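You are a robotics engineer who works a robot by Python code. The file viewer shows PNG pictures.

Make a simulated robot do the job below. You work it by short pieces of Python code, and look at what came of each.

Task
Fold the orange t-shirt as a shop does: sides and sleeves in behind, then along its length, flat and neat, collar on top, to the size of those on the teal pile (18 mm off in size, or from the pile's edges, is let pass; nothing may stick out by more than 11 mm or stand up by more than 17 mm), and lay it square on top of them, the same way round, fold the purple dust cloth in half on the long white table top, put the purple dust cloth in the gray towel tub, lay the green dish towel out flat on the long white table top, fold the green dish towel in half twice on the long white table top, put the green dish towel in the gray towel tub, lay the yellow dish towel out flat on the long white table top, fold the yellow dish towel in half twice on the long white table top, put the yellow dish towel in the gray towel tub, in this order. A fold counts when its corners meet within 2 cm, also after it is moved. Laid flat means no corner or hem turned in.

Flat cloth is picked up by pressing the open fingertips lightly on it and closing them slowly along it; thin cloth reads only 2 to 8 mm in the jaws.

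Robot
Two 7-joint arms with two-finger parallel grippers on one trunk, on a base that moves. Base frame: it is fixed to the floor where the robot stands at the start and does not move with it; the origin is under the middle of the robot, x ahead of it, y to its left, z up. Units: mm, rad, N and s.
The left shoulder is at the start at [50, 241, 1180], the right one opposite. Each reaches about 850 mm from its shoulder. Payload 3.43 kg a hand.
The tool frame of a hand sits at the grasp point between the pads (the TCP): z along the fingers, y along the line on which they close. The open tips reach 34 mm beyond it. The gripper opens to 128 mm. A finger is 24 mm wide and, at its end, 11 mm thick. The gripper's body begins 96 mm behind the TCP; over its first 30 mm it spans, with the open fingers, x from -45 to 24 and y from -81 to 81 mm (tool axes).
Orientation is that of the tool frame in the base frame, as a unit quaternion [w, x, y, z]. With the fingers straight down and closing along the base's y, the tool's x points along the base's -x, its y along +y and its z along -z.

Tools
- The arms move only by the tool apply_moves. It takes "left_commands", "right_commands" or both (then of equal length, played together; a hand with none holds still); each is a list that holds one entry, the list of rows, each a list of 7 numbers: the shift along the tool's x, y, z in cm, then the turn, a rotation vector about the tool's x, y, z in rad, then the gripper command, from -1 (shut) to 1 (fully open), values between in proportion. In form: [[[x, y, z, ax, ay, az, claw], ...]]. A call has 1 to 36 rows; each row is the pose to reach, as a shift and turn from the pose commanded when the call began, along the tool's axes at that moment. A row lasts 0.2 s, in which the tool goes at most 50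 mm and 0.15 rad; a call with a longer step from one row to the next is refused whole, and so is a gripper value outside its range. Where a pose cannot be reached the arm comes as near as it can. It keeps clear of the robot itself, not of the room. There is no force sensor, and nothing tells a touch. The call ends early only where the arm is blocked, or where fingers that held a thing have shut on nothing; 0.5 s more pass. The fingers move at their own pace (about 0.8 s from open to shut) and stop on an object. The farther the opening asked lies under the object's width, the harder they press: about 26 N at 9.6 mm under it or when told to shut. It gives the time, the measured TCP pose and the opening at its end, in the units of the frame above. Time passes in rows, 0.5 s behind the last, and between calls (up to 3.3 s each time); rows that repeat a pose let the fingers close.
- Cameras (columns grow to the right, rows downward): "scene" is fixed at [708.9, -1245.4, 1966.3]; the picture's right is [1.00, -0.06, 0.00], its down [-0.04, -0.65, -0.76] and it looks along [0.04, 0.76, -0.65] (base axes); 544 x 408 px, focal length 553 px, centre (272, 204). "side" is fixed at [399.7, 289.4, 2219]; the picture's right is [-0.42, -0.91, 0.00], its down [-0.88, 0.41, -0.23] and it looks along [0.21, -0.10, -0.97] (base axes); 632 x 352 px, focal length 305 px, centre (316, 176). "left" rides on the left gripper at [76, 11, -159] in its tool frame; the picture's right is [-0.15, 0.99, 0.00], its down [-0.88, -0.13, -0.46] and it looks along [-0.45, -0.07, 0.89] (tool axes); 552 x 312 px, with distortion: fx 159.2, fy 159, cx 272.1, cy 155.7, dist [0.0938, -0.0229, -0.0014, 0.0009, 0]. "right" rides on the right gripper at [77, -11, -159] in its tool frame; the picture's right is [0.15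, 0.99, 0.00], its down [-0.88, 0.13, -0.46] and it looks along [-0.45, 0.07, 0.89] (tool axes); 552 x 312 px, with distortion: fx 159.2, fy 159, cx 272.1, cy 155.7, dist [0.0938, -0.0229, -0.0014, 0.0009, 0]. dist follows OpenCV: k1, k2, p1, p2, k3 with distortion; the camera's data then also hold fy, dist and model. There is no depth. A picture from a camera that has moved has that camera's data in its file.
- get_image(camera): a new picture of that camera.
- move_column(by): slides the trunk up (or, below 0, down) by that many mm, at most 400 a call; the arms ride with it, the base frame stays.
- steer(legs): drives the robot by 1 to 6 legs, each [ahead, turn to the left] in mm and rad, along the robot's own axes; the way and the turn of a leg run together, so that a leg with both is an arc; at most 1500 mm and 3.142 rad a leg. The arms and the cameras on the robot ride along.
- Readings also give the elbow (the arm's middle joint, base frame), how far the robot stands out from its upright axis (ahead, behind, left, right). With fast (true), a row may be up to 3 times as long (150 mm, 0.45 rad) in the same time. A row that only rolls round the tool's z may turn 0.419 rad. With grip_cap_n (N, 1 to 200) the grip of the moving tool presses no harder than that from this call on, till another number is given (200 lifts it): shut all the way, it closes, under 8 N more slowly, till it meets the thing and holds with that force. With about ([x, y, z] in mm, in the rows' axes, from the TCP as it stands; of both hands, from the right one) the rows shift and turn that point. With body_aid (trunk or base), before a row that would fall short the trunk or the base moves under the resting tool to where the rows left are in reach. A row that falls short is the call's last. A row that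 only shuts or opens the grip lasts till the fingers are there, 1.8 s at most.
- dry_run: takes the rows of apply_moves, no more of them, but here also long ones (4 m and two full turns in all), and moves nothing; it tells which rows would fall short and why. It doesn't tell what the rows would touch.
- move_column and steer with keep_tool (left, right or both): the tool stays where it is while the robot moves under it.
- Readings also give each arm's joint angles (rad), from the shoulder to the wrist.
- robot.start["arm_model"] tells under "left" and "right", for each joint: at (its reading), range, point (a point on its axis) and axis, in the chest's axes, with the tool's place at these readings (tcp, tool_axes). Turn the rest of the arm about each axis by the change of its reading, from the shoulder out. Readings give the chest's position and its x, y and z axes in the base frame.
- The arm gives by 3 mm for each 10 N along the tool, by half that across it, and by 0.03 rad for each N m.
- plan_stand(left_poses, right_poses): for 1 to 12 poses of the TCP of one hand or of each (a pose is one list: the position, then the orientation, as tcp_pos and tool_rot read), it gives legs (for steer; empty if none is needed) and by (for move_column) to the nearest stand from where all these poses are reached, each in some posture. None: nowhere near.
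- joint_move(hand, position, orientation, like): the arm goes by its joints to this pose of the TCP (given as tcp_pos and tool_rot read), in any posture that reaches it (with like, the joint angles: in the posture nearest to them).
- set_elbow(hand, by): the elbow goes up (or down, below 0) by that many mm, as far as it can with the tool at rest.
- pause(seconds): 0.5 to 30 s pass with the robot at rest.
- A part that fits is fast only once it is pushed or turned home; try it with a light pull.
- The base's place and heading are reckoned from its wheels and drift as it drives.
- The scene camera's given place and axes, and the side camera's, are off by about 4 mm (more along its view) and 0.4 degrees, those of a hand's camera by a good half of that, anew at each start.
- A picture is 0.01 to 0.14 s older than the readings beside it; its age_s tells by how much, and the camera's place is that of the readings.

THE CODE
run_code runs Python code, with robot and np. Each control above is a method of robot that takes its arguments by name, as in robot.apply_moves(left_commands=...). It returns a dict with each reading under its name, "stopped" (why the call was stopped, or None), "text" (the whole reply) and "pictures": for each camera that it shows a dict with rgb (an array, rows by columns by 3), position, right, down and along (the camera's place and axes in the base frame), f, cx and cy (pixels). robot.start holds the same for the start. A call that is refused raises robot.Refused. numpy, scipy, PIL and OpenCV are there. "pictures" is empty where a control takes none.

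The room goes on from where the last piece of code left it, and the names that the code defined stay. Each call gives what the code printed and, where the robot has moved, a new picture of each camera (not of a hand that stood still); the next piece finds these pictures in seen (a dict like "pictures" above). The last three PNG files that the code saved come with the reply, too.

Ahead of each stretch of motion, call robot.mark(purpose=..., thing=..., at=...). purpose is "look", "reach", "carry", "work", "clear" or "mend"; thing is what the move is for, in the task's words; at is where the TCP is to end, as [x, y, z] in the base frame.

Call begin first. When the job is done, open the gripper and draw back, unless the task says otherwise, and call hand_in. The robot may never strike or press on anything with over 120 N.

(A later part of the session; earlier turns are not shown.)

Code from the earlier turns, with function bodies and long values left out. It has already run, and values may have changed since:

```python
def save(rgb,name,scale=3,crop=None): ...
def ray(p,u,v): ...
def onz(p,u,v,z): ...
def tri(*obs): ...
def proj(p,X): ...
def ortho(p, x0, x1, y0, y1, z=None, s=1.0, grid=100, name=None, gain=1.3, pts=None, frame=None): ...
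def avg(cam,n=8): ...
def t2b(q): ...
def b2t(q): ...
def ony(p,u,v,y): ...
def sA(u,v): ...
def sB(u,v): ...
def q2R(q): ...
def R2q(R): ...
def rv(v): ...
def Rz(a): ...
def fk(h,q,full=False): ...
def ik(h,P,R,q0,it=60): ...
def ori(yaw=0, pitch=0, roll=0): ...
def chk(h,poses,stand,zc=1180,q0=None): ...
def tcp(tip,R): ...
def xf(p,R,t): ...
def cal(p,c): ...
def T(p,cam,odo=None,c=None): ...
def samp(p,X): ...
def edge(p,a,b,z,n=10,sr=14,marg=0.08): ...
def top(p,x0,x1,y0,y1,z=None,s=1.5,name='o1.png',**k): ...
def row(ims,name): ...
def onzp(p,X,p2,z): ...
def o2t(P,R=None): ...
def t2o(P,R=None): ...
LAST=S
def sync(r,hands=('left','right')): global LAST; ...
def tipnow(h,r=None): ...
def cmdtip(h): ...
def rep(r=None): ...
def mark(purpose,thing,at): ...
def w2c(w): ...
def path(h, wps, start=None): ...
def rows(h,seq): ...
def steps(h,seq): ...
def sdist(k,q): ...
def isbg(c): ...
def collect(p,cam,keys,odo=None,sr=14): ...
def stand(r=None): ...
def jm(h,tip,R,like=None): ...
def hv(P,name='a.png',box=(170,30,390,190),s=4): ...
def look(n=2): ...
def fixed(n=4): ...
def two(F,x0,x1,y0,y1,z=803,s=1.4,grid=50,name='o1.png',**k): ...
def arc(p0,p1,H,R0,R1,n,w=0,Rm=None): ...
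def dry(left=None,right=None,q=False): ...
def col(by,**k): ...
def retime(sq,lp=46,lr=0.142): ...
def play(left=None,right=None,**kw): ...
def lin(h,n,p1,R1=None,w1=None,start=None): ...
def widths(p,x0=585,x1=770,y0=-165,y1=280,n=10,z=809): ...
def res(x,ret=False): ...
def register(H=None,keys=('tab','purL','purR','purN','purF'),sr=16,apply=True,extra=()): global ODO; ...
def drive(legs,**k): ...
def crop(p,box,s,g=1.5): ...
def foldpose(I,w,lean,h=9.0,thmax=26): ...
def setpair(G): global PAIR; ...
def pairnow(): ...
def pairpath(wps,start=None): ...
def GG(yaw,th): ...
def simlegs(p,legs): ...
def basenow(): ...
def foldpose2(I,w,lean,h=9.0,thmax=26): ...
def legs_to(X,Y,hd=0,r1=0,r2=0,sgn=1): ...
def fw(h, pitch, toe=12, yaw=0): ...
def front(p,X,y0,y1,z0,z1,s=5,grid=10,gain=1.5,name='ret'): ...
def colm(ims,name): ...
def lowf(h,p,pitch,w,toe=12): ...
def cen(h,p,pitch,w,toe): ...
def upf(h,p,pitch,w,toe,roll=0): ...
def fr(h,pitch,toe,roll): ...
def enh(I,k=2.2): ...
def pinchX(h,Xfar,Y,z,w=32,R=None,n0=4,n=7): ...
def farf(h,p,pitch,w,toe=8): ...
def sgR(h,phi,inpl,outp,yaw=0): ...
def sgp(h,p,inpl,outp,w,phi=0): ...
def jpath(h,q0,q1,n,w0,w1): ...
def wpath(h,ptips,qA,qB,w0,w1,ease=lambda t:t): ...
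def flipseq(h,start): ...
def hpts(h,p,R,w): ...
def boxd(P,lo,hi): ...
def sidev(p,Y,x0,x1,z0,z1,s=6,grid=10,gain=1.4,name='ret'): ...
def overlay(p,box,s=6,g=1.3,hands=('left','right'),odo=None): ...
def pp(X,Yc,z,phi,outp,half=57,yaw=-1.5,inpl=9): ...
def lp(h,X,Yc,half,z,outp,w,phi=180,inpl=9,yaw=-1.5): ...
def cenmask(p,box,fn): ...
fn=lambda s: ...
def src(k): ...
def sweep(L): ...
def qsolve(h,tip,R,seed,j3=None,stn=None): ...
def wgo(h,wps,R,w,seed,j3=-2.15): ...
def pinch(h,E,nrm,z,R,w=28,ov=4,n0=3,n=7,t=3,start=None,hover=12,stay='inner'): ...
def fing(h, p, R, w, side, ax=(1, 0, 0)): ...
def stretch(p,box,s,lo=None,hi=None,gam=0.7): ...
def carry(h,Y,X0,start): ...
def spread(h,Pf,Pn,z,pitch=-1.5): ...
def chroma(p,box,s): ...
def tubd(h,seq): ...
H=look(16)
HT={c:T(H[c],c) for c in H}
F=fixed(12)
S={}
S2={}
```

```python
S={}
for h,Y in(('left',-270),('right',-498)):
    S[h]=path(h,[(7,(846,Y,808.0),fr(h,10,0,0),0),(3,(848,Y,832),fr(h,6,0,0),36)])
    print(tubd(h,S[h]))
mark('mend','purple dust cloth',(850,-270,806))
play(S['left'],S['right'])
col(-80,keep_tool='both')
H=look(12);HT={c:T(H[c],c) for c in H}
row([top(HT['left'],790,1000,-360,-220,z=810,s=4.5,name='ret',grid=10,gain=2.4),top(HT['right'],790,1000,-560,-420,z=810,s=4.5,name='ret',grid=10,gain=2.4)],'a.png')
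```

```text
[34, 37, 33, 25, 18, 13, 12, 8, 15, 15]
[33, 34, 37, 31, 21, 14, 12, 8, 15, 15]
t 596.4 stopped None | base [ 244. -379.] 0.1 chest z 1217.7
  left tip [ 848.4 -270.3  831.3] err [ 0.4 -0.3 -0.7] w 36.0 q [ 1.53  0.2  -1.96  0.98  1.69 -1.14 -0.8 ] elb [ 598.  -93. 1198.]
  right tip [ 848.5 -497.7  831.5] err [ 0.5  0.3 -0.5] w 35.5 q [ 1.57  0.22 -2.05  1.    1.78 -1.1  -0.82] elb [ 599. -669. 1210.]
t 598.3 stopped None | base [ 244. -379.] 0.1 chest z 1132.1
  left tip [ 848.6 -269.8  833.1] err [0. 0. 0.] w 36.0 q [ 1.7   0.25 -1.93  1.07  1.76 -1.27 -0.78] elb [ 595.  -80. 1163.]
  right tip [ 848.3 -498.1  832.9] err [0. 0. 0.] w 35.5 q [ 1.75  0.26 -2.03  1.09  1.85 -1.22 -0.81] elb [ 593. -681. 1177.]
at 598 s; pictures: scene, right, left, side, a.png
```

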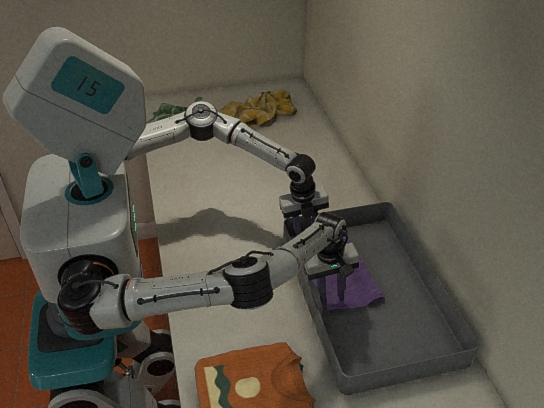

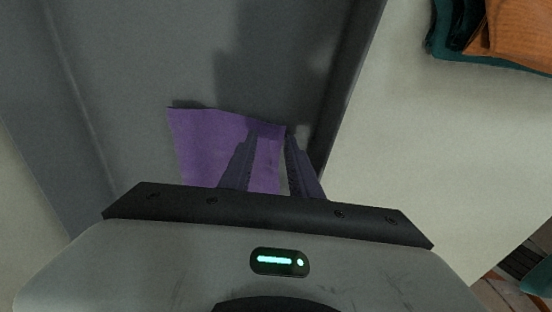

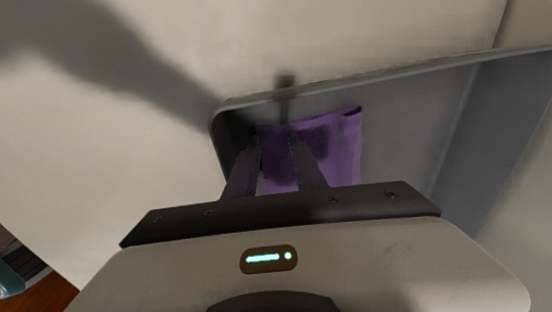

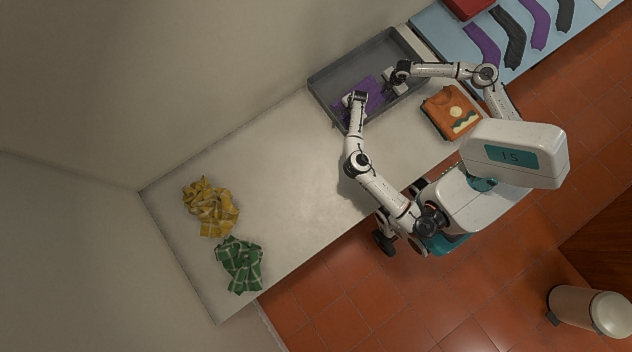

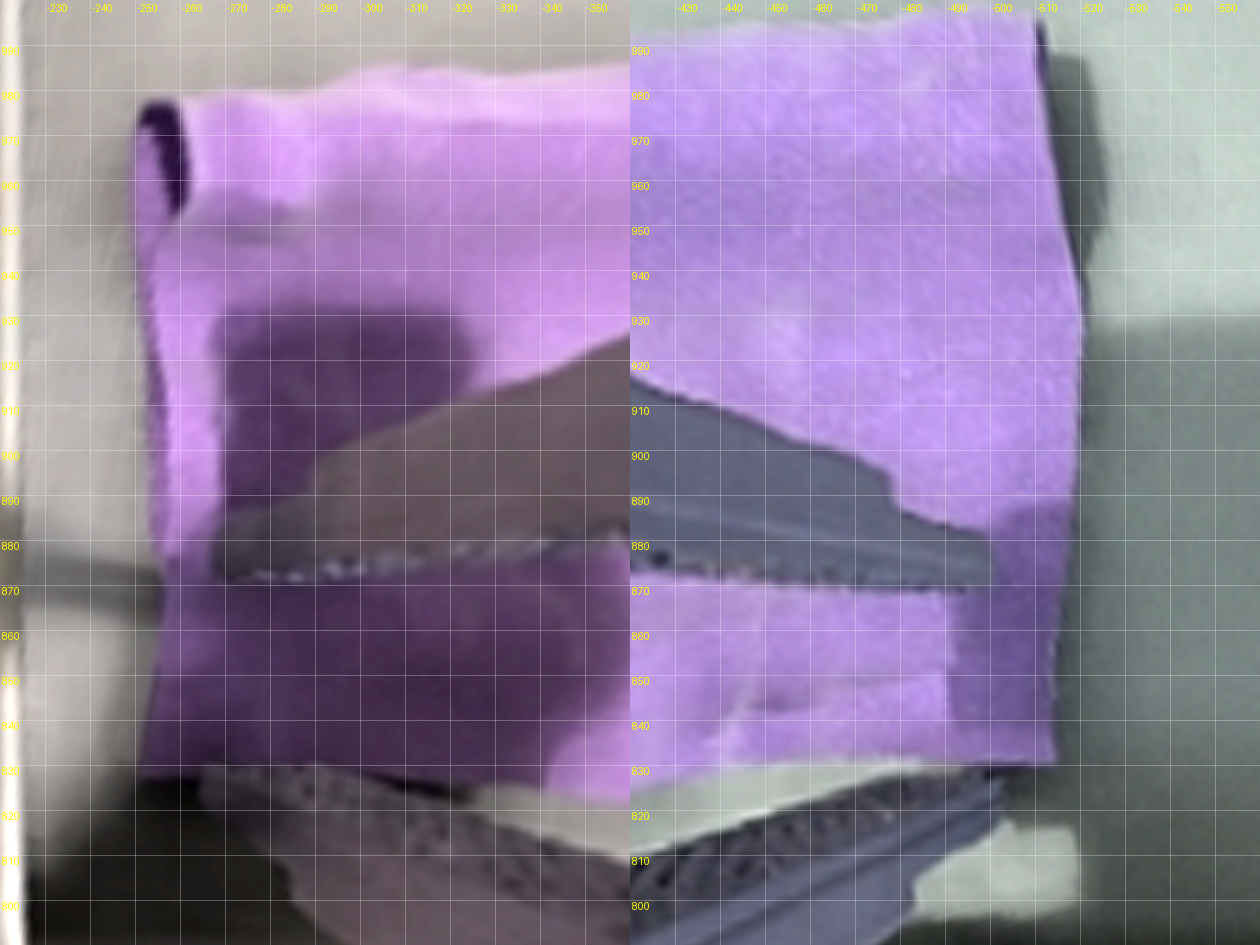

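```python
l,k=pinch('left',(827,-270),(1,0),805.0,fr('left',0.5,0,0),w=40,ov=4,n0=2,n=9,hover=12)
r_r,k=pinch('right',(830,-497),(1,0),805.0,fr('right',0.5,0,0),w=40,ov=4,n0=2,n=9,hover=12)
print(tubd('left',l))
play(l,r_r)
S={h:path(h,[(3,cmdtip(h)[0]+[10,0,40],fr(h,6,0,0),0)]) for h in('left','right')}
play(S['left'],S['right'])
H=look(8);HT={c:T(H[c],c) for c in H}
row([stretch(H['left'],(215,85,375,185),5,hi=130),stretch(H['right'],(165,85,325,185),5,hi=120)],'a.png')
```

```text
[16, 13, 9, 8, 13, 17, 21, 25, 30, 34, 38, 38, 38, 38, 38]
t 601.4 stopped None | base [ 244. -379.] 0.1 chest z 1132.2
  left tip [ 868.5 -270.3  807.7] err [-1.  -0.3  2.2] w 2.7 q [ 1.57  0.06 -1.88  0.61  1.82 -1.39 -1.04] elb [ 601. -139. 1125.]
  right tip [ 871.7 -496.3  807. ] err [-0.8  0.7  1.5] w 2.4 q [ 1.59  0.07 -1.97  0.61  1.91 -1.36 -1.07] elb [ 603. -623. 1131.]
t 602.6 stopped None | base [ 244. -379.] 0.1 chest z 1135.0
  left tip [ 879.  -270.4  844.3] err [-0.5 -0.4 -1.2] w 2.7 q [ 1.66  0.15 -1.89  0.82  1.79 -1.32 -0.92] elb [ 600. -111. 1156.]
  right tip [ 882.8 -497.   844.5] err [ 0.3 -0.  -1. ] w 2.4 q [ 1.7   0.15 -2.    0.82  1.88 -1.28 -0.95] elb [ 600. -649. 1166.]
at 603 s; pictures: scene, right, left, side, a.png
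```

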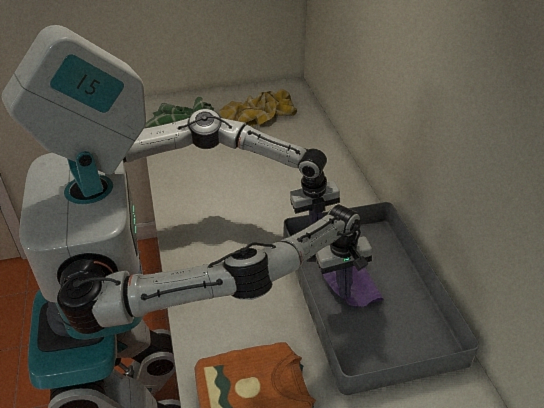

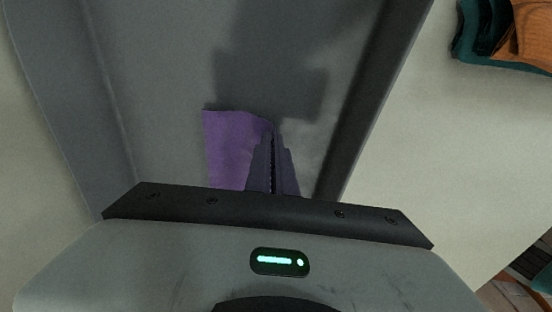

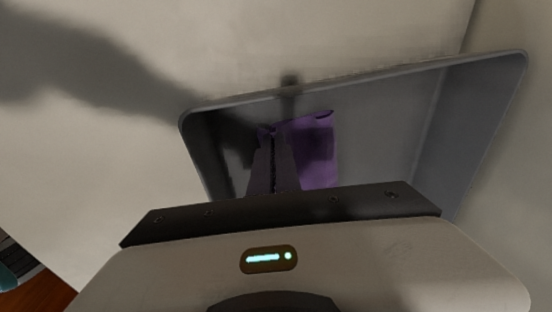

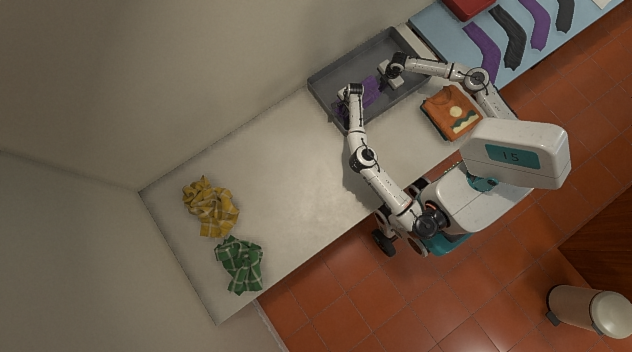

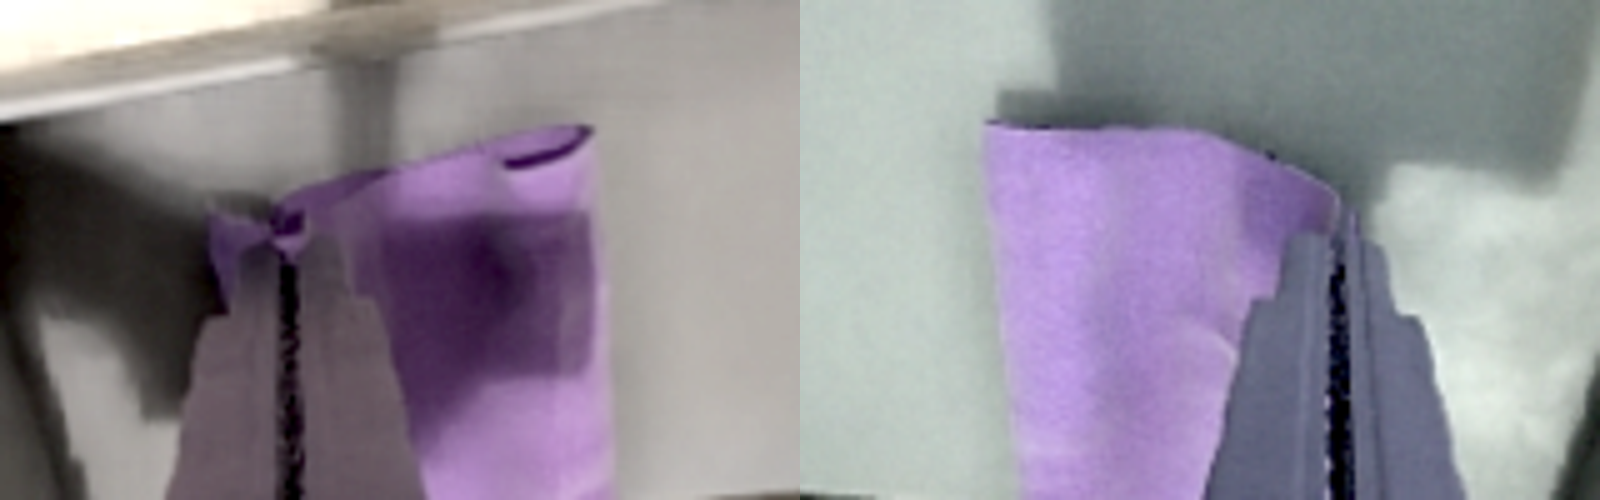

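```python
S={}
for h,Y in(('left',-272),('right',-498)):
    S[h]=path(h,[(3,(915,Y,925),fr(h,22,0,0),0),(3,(900,Y,1015),fr(h,30,0,0),0),(3,(862,Y,1058),fr(h,32,0,0),0),(2,(862,Y,1040),fr(h,32,0,0),0),(4,(925,Y,975),fr(h,32,0,0),0),(5,(1000,Y,902),fr(h,34,0,0),0)])
assert dry(S['left'],S['right'])
play(S['left'],S['right'])
H=look(12);HT={c:T(H[c],c) for c in H};F=fixed(12)
row([top(HT['left'],790,1030,-360,-220,z=809,s=4,name='ret',grid=10,gain=2.2),top(HT['right'],790,1030,-560,-420,z=809,s=4,name='ret',grid=10,gain=2.2)],'a.png')
row([stretch(F['scene'],(300,215,410,325),8,lo=15,hi=130),stretch(F['side'],(315,55,420,145),9,hi=170)],'b.png')
```

```text
left steps (np.float64(33.8), 0.121) right steps (np.float64(33.2), 0.121) every row is in reach
t 607.4 stopped None | base [ 244. -379.] 0.1 chest z 1134.3
  left tip [ 999.8 -272.5  899.9] err [-0.2 -0.5 -2.1] w 2.7 q [ 1.71  0.14 -1.96  0.83  1.5  -0.95 -0.77] elb [ 599. -112. 1169.]
  right tip [ 999.4 -497.4  900.3] err [-0.6  0.6 -1.7] w 2.4 q [ 1.75  0.17 -2.04  0.88  1.56 -0.9  -0.76] elb [ 598. -655. 1180.]
at 607 s; pictures: scene, right, left, side, a.png, b.png
```

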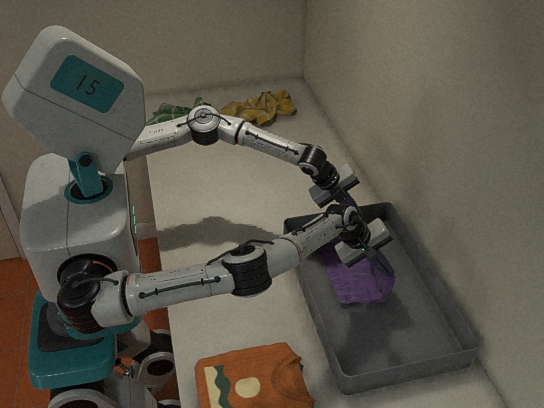

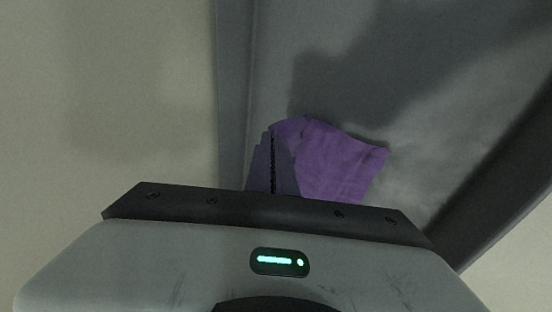

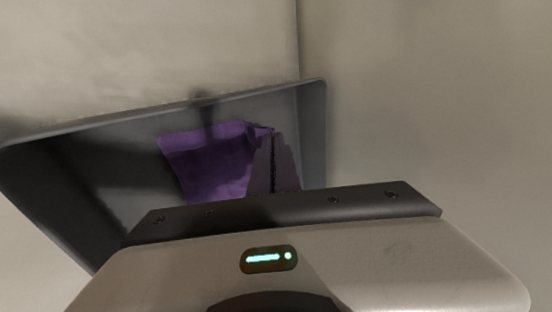

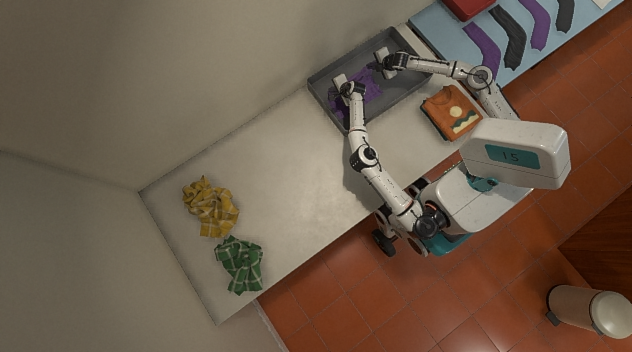

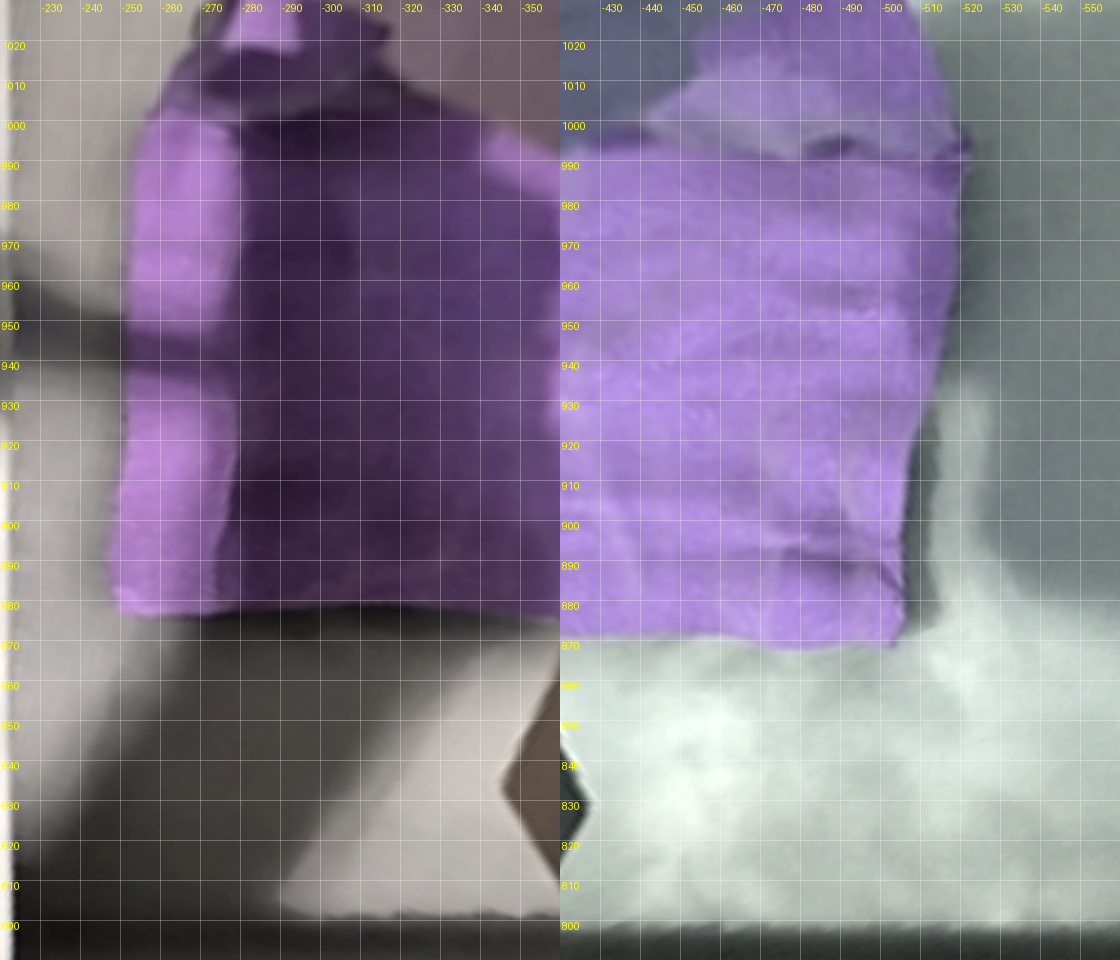

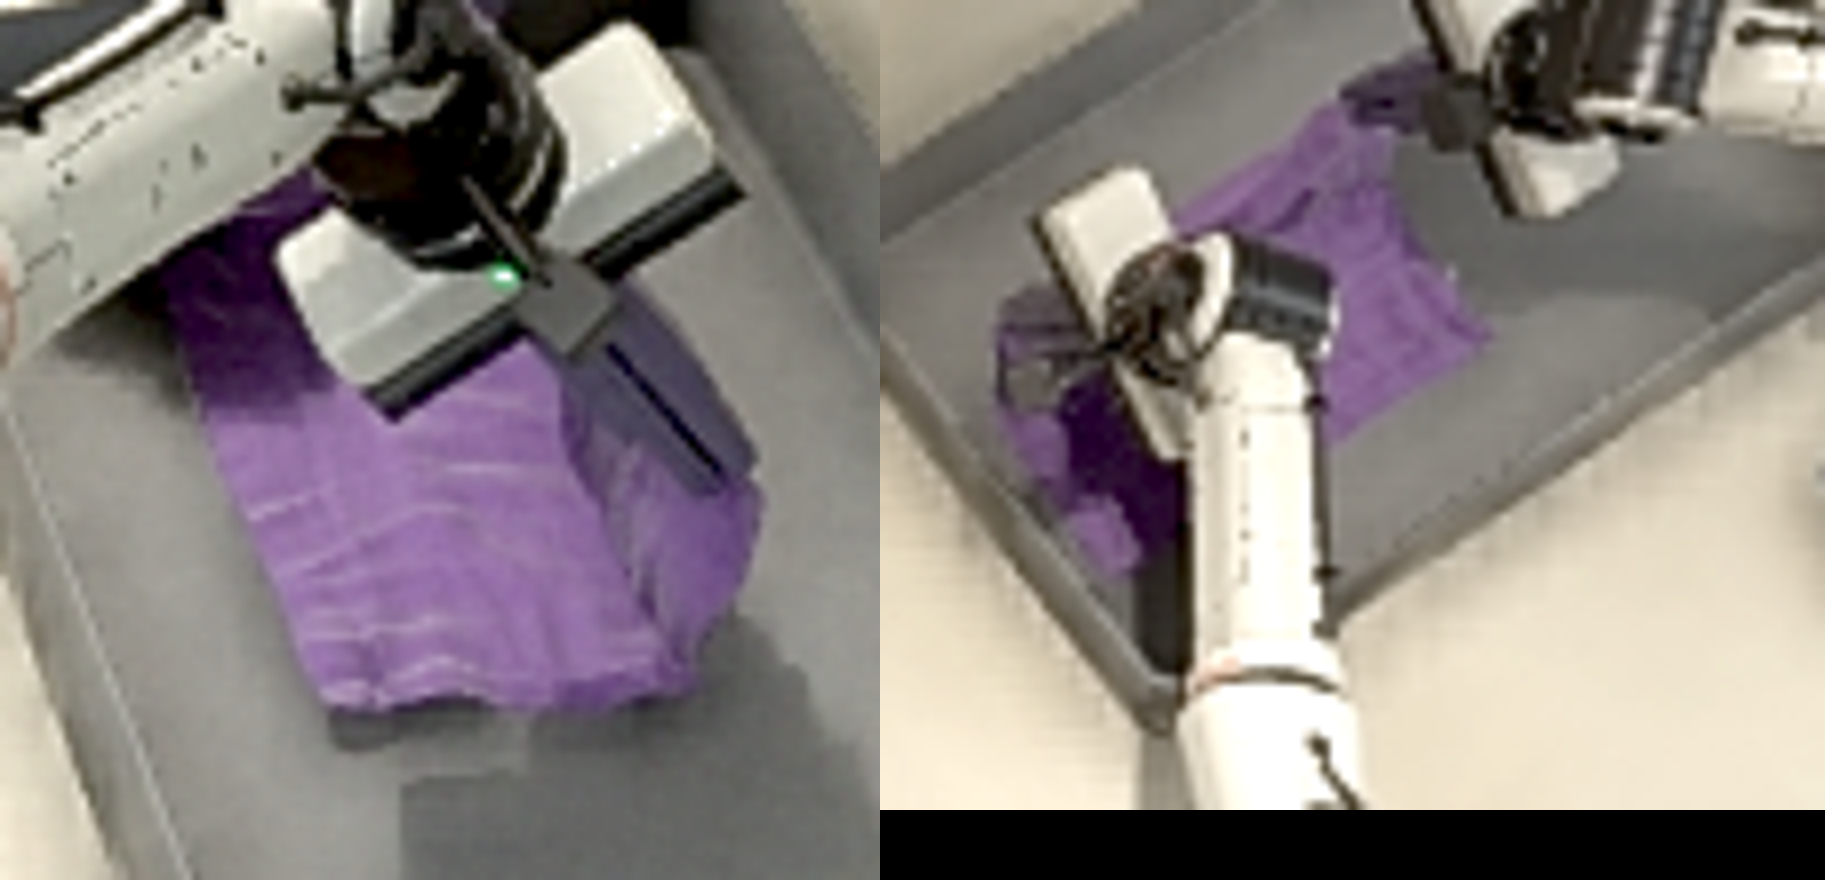

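```python
S={}
for h,X,Y in(('left',920,-268),('right',911,-493)):
    S[h]=path(h,[(4,(X+42,Y-2,878),fr(h,24,0,0),0),(4,(X,Y,838),fr(h,13,0,0),0)])
assert dry(S['left'],S['right'])
play(S['left'],S['right'])
H=look(12);HT={c:T(H[c],c) for c in H};F=fixed(12)
row([top(HT['left'],830,1040,-360,-220,z=811,s=4,name='ret',grid=10,gain=2.4),top(HT['right'],830,1040,-560,-420,z=811,s=4,name='ret',grid=10,gain=2.4)],'a.png')
stretch(F['scene'],(320,255,410,325),11,lo=15,hi=120).save('b.png')
```

```text
left steps (np.float64(17.3), 0.063) right steps (np.float64(17.2), 0.063) every row is in reach
t 609.5 stopped None | base [ 244. -379.] 0.1 chest z 1134.3
  left tip [ 919.9 -268.6  836.5] err [-0.1 -0.6 -1.5] w 2.7 q [ 1.61  0.11 -1.86  0.72  1.68 -1.23 -0.96] elb [ 601. -123. 1141.]
  right tip [ 911.2 -493.1  837.1] err [ 0.2 -0.1 -0.9] w 2.4 q [ 1.68  0.16 -1.98  0.84  1.77 -1.17 -0.9 ] elb [ 601. -650. 1159.]
at 610 s; pictures: scene, right, left, side, a.png, b.png
```

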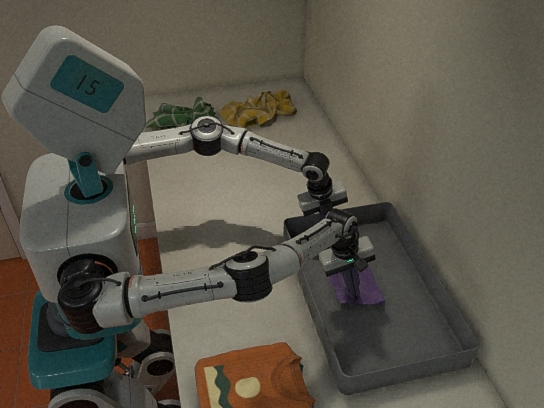

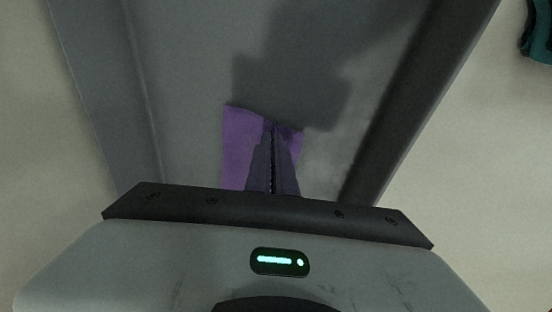

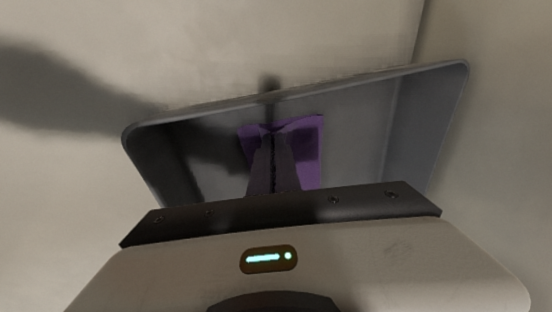

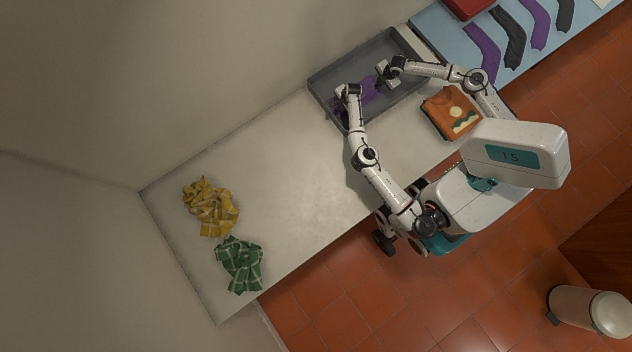

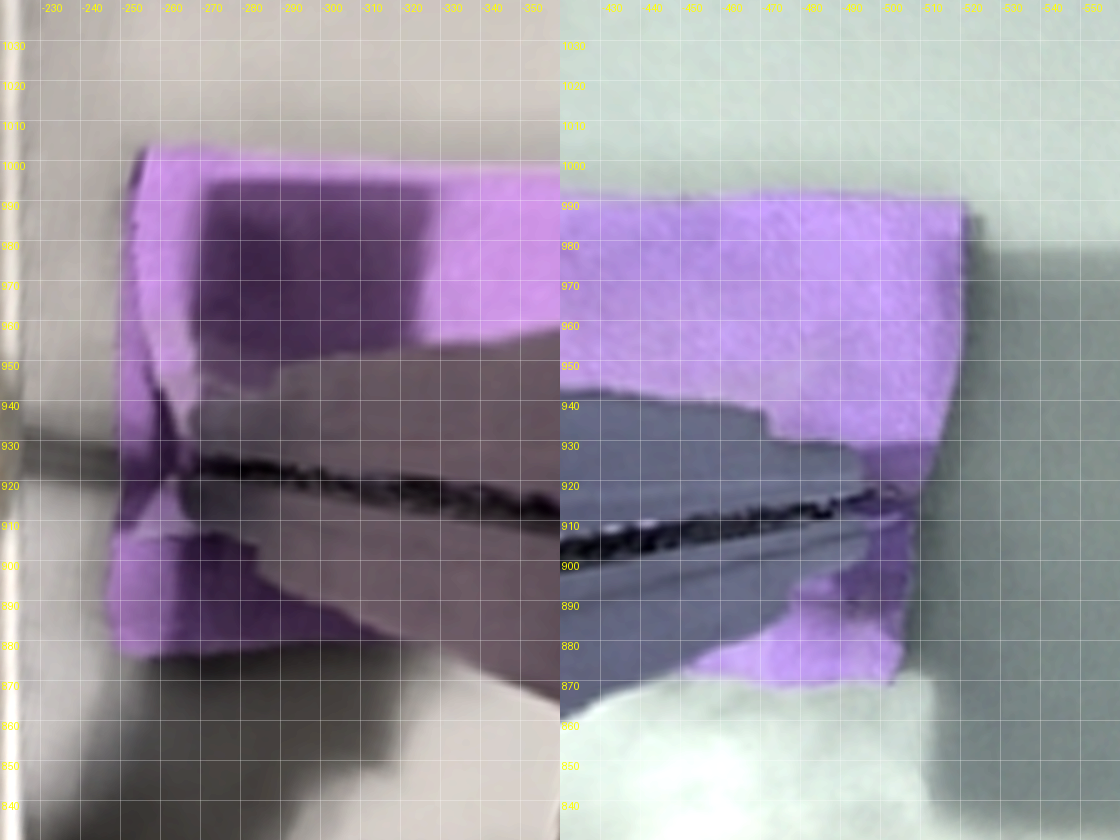

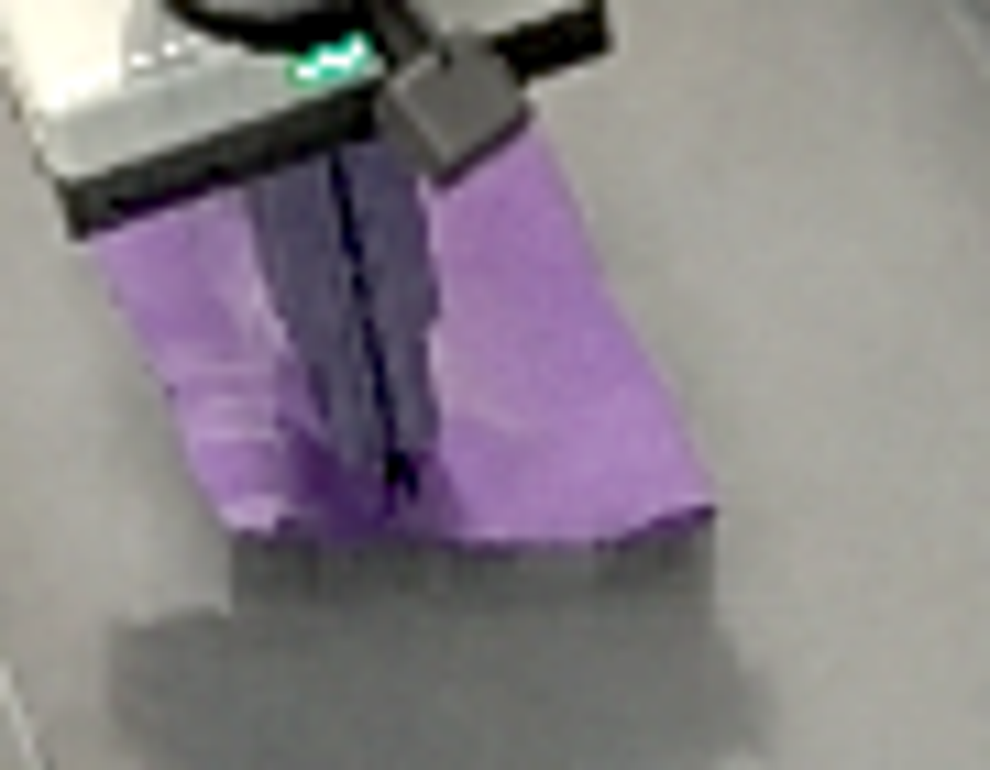

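```python
import inspect, os
fs=sorted([f for f in os.listdir('.') ], key=lambda f: os.path.getmtime(f))
print(len(fs), fs[-30:])
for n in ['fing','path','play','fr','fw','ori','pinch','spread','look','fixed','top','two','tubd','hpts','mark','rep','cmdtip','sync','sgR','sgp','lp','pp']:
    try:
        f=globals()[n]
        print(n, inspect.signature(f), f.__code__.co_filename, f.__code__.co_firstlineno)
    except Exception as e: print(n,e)
```

```text
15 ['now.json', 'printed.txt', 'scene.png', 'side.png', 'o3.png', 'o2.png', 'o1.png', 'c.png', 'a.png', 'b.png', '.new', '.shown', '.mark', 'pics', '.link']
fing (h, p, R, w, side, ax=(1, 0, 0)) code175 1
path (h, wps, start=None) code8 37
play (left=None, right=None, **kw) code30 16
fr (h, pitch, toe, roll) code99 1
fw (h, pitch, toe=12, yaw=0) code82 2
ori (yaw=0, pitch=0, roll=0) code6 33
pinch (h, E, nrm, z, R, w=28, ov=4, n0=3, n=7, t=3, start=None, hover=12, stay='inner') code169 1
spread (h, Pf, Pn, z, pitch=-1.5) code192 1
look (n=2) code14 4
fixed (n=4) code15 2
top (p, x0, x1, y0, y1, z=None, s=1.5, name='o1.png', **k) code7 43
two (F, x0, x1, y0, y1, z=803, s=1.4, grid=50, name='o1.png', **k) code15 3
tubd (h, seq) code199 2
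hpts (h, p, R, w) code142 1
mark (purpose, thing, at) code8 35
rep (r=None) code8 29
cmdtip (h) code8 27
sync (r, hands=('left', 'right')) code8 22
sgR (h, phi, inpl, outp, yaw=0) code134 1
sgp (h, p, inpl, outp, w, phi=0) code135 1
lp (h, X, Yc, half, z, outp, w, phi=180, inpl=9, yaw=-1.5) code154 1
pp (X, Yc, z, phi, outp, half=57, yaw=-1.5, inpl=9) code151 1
at 610 s; pictures: none, as the robot has not moved
```

```python
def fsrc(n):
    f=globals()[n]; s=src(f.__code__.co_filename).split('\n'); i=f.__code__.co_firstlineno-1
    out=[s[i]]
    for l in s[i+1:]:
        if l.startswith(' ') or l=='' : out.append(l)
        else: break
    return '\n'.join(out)
for n in ['fing','fr','fw','pinch','spread','tubd','hpts','boxd','sgR','sgp','lp','pp','lowf','upf','wgo','qsolve','legs_to','sweep','stand','drive','col','jm','overlay','sidev','front','stretch','row','colm','avg','tri','chk','lin','arc','hv','crop']:
    try: print(fsrc(n))
    except Exception as e: print('##',n,e)
```

```text
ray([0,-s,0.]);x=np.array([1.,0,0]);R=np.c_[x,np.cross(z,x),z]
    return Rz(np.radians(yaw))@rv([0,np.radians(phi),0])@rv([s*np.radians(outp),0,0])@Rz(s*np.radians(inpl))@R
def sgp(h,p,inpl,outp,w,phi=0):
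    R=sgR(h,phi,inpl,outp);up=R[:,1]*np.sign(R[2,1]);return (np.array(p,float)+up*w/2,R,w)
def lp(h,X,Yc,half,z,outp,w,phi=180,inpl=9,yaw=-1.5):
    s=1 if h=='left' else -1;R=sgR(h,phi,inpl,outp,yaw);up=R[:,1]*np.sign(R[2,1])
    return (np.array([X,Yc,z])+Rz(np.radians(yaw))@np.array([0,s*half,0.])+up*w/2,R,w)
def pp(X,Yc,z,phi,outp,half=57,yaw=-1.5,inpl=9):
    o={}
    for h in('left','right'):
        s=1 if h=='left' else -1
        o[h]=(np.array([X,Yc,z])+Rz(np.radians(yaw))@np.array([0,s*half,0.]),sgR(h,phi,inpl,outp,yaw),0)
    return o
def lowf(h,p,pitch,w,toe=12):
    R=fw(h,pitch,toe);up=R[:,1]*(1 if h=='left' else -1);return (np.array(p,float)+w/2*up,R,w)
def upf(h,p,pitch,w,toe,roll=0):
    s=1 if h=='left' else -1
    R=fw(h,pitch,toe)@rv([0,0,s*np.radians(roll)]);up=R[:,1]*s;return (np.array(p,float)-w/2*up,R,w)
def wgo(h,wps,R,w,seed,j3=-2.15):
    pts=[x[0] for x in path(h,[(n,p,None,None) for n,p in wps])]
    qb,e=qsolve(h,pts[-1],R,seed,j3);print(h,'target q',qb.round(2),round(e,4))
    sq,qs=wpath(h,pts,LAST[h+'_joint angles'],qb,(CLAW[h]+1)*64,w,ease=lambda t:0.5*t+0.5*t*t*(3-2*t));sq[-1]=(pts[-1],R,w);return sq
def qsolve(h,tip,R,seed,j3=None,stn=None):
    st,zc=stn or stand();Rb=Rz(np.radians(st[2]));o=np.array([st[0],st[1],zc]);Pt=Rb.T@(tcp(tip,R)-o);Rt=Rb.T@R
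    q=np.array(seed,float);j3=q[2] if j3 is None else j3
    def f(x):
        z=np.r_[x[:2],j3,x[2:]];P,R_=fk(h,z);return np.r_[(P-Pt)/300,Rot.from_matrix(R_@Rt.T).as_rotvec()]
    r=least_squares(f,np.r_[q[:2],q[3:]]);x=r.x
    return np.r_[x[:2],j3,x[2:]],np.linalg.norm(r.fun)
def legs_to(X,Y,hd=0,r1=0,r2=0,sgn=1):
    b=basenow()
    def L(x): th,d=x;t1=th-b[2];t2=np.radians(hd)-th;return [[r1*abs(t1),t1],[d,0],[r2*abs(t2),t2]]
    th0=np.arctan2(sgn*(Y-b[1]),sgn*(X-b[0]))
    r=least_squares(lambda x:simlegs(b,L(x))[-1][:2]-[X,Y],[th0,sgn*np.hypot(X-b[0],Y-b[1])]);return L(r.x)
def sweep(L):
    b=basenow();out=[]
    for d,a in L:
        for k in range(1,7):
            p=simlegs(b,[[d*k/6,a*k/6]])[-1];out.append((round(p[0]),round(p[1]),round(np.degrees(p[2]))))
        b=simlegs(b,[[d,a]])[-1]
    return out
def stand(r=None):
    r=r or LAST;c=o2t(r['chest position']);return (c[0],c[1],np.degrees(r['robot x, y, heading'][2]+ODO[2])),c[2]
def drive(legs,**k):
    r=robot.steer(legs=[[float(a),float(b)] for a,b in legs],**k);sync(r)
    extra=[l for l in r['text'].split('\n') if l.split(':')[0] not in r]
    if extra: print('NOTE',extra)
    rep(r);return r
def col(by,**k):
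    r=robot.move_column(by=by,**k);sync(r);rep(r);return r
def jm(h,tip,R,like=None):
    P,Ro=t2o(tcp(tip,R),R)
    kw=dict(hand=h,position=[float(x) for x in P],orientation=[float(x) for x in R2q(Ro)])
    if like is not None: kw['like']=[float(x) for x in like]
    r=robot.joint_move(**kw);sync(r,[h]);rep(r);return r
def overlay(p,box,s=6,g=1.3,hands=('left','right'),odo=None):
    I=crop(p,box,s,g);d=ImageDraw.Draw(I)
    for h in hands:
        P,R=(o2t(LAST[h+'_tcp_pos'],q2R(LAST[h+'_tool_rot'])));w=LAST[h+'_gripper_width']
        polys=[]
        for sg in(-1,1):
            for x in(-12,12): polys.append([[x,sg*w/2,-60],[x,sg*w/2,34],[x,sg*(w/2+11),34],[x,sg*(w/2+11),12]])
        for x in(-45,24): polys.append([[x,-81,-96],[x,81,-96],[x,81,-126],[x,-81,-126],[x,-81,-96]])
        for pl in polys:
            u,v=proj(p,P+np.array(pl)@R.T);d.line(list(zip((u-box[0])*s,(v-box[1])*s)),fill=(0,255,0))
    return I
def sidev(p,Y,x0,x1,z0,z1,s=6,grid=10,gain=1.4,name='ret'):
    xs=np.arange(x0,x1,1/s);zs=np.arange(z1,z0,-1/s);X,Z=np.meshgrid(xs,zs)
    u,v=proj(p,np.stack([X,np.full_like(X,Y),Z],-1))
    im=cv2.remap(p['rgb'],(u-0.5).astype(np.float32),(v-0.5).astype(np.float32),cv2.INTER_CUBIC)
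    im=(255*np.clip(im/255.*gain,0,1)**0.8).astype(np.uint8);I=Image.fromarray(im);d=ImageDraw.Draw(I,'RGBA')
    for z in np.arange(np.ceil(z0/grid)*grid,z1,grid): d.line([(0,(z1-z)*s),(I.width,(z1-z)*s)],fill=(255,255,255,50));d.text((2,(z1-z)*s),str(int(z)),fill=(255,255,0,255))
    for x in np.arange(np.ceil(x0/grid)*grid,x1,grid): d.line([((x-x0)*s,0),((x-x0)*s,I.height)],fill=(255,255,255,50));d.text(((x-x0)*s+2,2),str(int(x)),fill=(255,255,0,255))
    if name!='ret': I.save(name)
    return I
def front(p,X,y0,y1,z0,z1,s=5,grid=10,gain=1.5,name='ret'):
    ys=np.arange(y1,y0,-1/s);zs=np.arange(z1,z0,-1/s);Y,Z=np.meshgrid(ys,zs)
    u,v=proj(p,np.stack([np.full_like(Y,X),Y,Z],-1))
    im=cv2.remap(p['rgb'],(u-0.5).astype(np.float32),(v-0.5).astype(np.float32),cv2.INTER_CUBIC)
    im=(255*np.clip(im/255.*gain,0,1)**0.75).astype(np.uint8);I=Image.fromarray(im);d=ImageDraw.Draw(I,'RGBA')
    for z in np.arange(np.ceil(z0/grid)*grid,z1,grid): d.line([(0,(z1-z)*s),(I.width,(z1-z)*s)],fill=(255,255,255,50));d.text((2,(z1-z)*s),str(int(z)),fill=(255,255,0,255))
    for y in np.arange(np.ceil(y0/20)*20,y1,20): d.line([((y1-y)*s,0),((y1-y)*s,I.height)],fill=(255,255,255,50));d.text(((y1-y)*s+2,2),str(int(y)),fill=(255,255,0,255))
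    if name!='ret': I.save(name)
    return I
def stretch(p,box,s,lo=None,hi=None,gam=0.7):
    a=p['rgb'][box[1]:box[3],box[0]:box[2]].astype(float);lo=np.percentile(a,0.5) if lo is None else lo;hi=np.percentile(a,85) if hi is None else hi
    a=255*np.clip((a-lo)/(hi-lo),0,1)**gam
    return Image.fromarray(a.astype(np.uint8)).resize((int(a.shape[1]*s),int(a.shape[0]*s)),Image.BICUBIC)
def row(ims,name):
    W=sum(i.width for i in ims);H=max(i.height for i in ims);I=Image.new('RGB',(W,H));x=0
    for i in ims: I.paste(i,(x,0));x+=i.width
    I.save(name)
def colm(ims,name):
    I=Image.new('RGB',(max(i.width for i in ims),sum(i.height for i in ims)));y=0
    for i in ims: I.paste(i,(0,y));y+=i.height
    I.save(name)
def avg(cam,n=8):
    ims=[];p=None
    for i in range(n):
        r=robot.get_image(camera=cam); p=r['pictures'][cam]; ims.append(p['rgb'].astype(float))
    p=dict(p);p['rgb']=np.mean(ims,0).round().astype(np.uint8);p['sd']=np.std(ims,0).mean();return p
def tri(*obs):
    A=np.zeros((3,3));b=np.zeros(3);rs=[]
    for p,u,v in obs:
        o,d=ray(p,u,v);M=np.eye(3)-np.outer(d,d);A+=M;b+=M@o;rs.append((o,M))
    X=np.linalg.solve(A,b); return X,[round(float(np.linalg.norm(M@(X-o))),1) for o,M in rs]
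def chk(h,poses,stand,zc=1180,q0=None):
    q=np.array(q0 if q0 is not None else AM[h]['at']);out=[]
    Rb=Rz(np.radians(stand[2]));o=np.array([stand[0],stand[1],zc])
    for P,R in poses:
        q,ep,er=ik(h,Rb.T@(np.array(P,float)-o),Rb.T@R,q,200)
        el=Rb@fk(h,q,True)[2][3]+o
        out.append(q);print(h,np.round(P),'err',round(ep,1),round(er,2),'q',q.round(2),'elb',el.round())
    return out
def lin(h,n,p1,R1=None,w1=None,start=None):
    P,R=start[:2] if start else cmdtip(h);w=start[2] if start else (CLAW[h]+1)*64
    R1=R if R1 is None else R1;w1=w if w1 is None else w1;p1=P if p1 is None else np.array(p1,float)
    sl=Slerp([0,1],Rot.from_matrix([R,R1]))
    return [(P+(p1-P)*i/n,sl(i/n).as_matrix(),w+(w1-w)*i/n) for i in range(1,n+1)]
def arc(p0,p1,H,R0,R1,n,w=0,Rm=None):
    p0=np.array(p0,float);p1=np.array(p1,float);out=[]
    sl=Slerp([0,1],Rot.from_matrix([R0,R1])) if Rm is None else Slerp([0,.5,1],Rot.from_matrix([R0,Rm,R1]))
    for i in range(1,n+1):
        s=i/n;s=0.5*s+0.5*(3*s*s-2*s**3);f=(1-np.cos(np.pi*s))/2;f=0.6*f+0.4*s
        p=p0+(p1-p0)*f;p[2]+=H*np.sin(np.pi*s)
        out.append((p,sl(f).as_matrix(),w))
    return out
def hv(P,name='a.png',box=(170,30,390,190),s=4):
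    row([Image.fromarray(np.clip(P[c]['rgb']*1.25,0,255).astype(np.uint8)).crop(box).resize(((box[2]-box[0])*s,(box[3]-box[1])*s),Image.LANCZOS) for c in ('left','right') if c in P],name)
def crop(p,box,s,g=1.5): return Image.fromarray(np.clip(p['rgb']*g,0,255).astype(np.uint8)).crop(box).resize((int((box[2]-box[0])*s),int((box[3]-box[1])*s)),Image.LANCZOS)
at 610 s; pictures: none, as the robot has not moved
```

```python
for n in ['ori','fing','fr','fw','pinch','spread','tubd','hpts','boxd','sgR','ortho','T','edge','wpath']:
    try: print(fsrc(n))
    except Exception as e: print('##',n,e)
rep()
H=look(3);F=fixed(4)
hv(H,name='a.png',box=(130,10,420,230),s=3)
row([crop(F['side'],(0,0,632,352),1.5,1.2),crop(F['scene'],(0,0,544,408),1.3,1.2)],'b.png')
two(F,780,1120,-600,-190,z=812,s=2.2,name='c.png')
```

```text
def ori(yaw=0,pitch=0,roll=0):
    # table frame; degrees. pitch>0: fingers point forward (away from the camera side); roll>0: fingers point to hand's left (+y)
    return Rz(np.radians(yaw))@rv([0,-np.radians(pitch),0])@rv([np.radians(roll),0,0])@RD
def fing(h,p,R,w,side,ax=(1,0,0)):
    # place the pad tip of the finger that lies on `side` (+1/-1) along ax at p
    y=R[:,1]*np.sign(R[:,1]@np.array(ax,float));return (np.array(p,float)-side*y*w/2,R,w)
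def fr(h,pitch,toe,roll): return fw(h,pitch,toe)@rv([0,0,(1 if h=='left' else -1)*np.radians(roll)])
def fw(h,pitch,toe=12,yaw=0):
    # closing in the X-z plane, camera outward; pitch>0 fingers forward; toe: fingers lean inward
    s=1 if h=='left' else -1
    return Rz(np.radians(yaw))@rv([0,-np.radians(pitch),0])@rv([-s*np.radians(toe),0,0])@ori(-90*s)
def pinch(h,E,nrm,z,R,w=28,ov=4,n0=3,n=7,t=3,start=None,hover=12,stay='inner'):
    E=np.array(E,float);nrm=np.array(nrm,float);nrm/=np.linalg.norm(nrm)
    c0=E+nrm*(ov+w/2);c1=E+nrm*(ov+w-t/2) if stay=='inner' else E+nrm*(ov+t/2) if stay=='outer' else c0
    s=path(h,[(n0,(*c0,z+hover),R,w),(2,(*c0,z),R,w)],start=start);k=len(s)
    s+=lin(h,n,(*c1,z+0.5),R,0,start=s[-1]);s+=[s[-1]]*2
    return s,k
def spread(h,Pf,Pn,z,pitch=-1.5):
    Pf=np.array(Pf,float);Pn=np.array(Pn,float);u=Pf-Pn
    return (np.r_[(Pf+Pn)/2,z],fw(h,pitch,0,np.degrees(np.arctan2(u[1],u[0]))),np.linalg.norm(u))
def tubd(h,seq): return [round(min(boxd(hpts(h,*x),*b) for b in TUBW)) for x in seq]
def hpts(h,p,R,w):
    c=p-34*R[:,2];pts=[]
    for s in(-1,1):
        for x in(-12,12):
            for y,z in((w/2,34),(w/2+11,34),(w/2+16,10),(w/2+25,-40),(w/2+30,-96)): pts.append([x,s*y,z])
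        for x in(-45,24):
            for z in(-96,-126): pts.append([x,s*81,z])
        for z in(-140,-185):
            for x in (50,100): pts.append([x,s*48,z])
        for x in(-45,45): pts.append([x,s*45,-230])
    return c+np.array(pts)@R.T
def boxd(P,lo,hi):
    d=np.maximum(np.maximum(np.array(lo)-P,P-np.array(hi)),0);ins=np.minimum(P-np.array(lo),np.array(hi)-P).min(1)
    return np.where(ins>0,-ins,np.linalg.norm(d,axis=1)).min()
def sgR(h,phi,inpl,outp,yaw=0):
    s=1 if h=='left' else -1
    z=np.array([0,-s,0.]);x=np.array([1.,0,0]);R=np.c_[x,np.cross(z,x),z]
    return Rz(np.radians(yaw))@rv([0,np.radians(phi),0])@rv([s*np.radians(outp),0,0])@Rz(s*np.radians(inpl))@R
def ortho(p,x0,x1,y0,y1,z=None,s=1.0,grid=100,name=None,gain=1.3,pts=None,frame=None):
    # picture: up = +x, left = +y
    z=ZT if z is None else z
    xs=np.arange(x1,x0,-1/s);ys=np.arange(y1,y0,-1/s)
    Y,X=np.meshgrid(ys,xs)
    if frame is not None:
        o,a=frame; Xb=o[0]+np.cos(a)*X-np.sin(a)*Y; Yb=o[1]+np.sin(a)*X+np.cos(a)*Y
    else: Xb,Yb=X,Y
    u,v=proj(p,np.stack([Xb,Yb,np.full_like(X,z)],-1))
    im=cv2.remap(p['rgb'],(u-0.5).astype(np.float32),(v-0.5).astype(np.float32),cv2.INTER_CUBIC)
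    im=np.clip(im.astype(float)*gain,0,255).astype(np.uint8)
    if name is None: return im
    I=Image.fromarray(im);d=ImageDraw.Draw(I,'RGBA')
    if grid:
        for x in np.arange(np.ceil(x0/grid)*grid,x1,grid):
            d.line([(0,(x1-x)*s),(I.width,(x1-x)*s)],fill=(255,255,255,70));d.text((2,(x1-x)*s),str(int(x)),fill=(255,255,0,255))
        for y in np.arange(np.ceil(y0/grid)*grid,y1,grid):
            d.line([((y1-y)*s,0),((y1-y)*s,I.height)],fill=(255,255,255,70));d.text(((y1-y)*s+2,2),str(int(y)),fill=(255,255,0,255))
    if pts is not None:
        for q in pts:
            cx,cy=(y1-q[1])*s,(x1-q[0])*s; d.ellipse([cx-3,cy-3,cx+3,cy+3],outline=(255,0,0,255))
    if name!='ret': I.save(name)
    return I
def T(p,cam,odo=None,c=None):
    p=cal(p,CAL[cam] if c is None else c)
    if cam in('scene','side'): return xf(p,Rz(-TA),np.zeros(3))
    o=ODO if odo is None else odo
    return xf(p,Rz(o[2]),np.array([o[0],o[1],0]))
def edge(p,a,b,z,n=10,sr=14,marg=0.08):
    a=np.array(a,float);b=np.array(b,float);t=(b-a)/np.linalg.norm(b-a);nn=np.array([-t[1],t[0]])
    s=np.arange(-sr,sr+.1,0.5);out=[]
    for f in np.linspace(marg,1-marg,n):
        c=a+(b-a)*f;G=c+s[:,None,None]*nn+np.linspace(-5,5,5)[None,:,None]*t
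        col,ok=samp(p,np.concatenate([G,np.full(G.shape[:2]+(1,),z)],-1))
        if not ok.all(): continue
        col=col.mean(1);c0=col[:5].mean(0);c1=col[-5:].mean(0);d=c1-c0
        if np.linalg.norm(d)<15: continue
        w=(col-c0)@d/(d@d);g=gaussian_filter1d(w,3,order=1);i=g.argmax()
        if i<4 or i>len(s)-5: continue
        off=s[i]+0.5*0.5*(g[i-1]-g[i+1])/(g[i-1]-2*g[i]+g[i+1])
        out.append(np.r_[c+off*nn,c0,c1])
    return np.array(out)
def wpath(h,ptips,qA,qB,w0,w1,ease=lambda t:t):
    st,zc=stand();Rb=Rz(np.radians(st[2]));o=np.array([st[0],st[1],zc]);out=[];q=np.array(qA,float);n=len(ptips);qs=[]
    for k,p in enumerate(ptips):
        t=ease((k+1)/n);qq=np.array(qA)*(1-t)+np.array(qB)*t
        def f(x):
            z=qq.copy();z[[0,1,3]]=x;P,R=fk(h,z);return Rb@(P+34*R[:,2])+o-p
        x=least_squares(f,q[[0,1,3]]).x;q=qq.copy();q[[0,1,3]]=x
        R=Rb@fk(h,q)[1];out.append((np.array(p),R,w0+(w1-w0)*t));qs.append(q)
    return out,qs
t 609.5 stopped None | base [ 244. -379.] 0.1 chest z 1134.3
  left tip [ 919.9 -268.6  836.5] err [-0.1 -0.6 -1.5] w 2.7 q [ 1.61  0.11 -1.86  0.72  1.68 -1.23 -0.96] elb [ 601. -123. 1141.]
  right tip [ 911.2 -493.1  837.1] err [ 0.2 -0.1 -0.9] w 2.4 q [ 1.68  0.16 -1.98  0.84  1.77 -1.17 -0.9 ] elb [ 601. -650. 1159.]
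at 610 s; pictures: a.png, b.png, c.png
```

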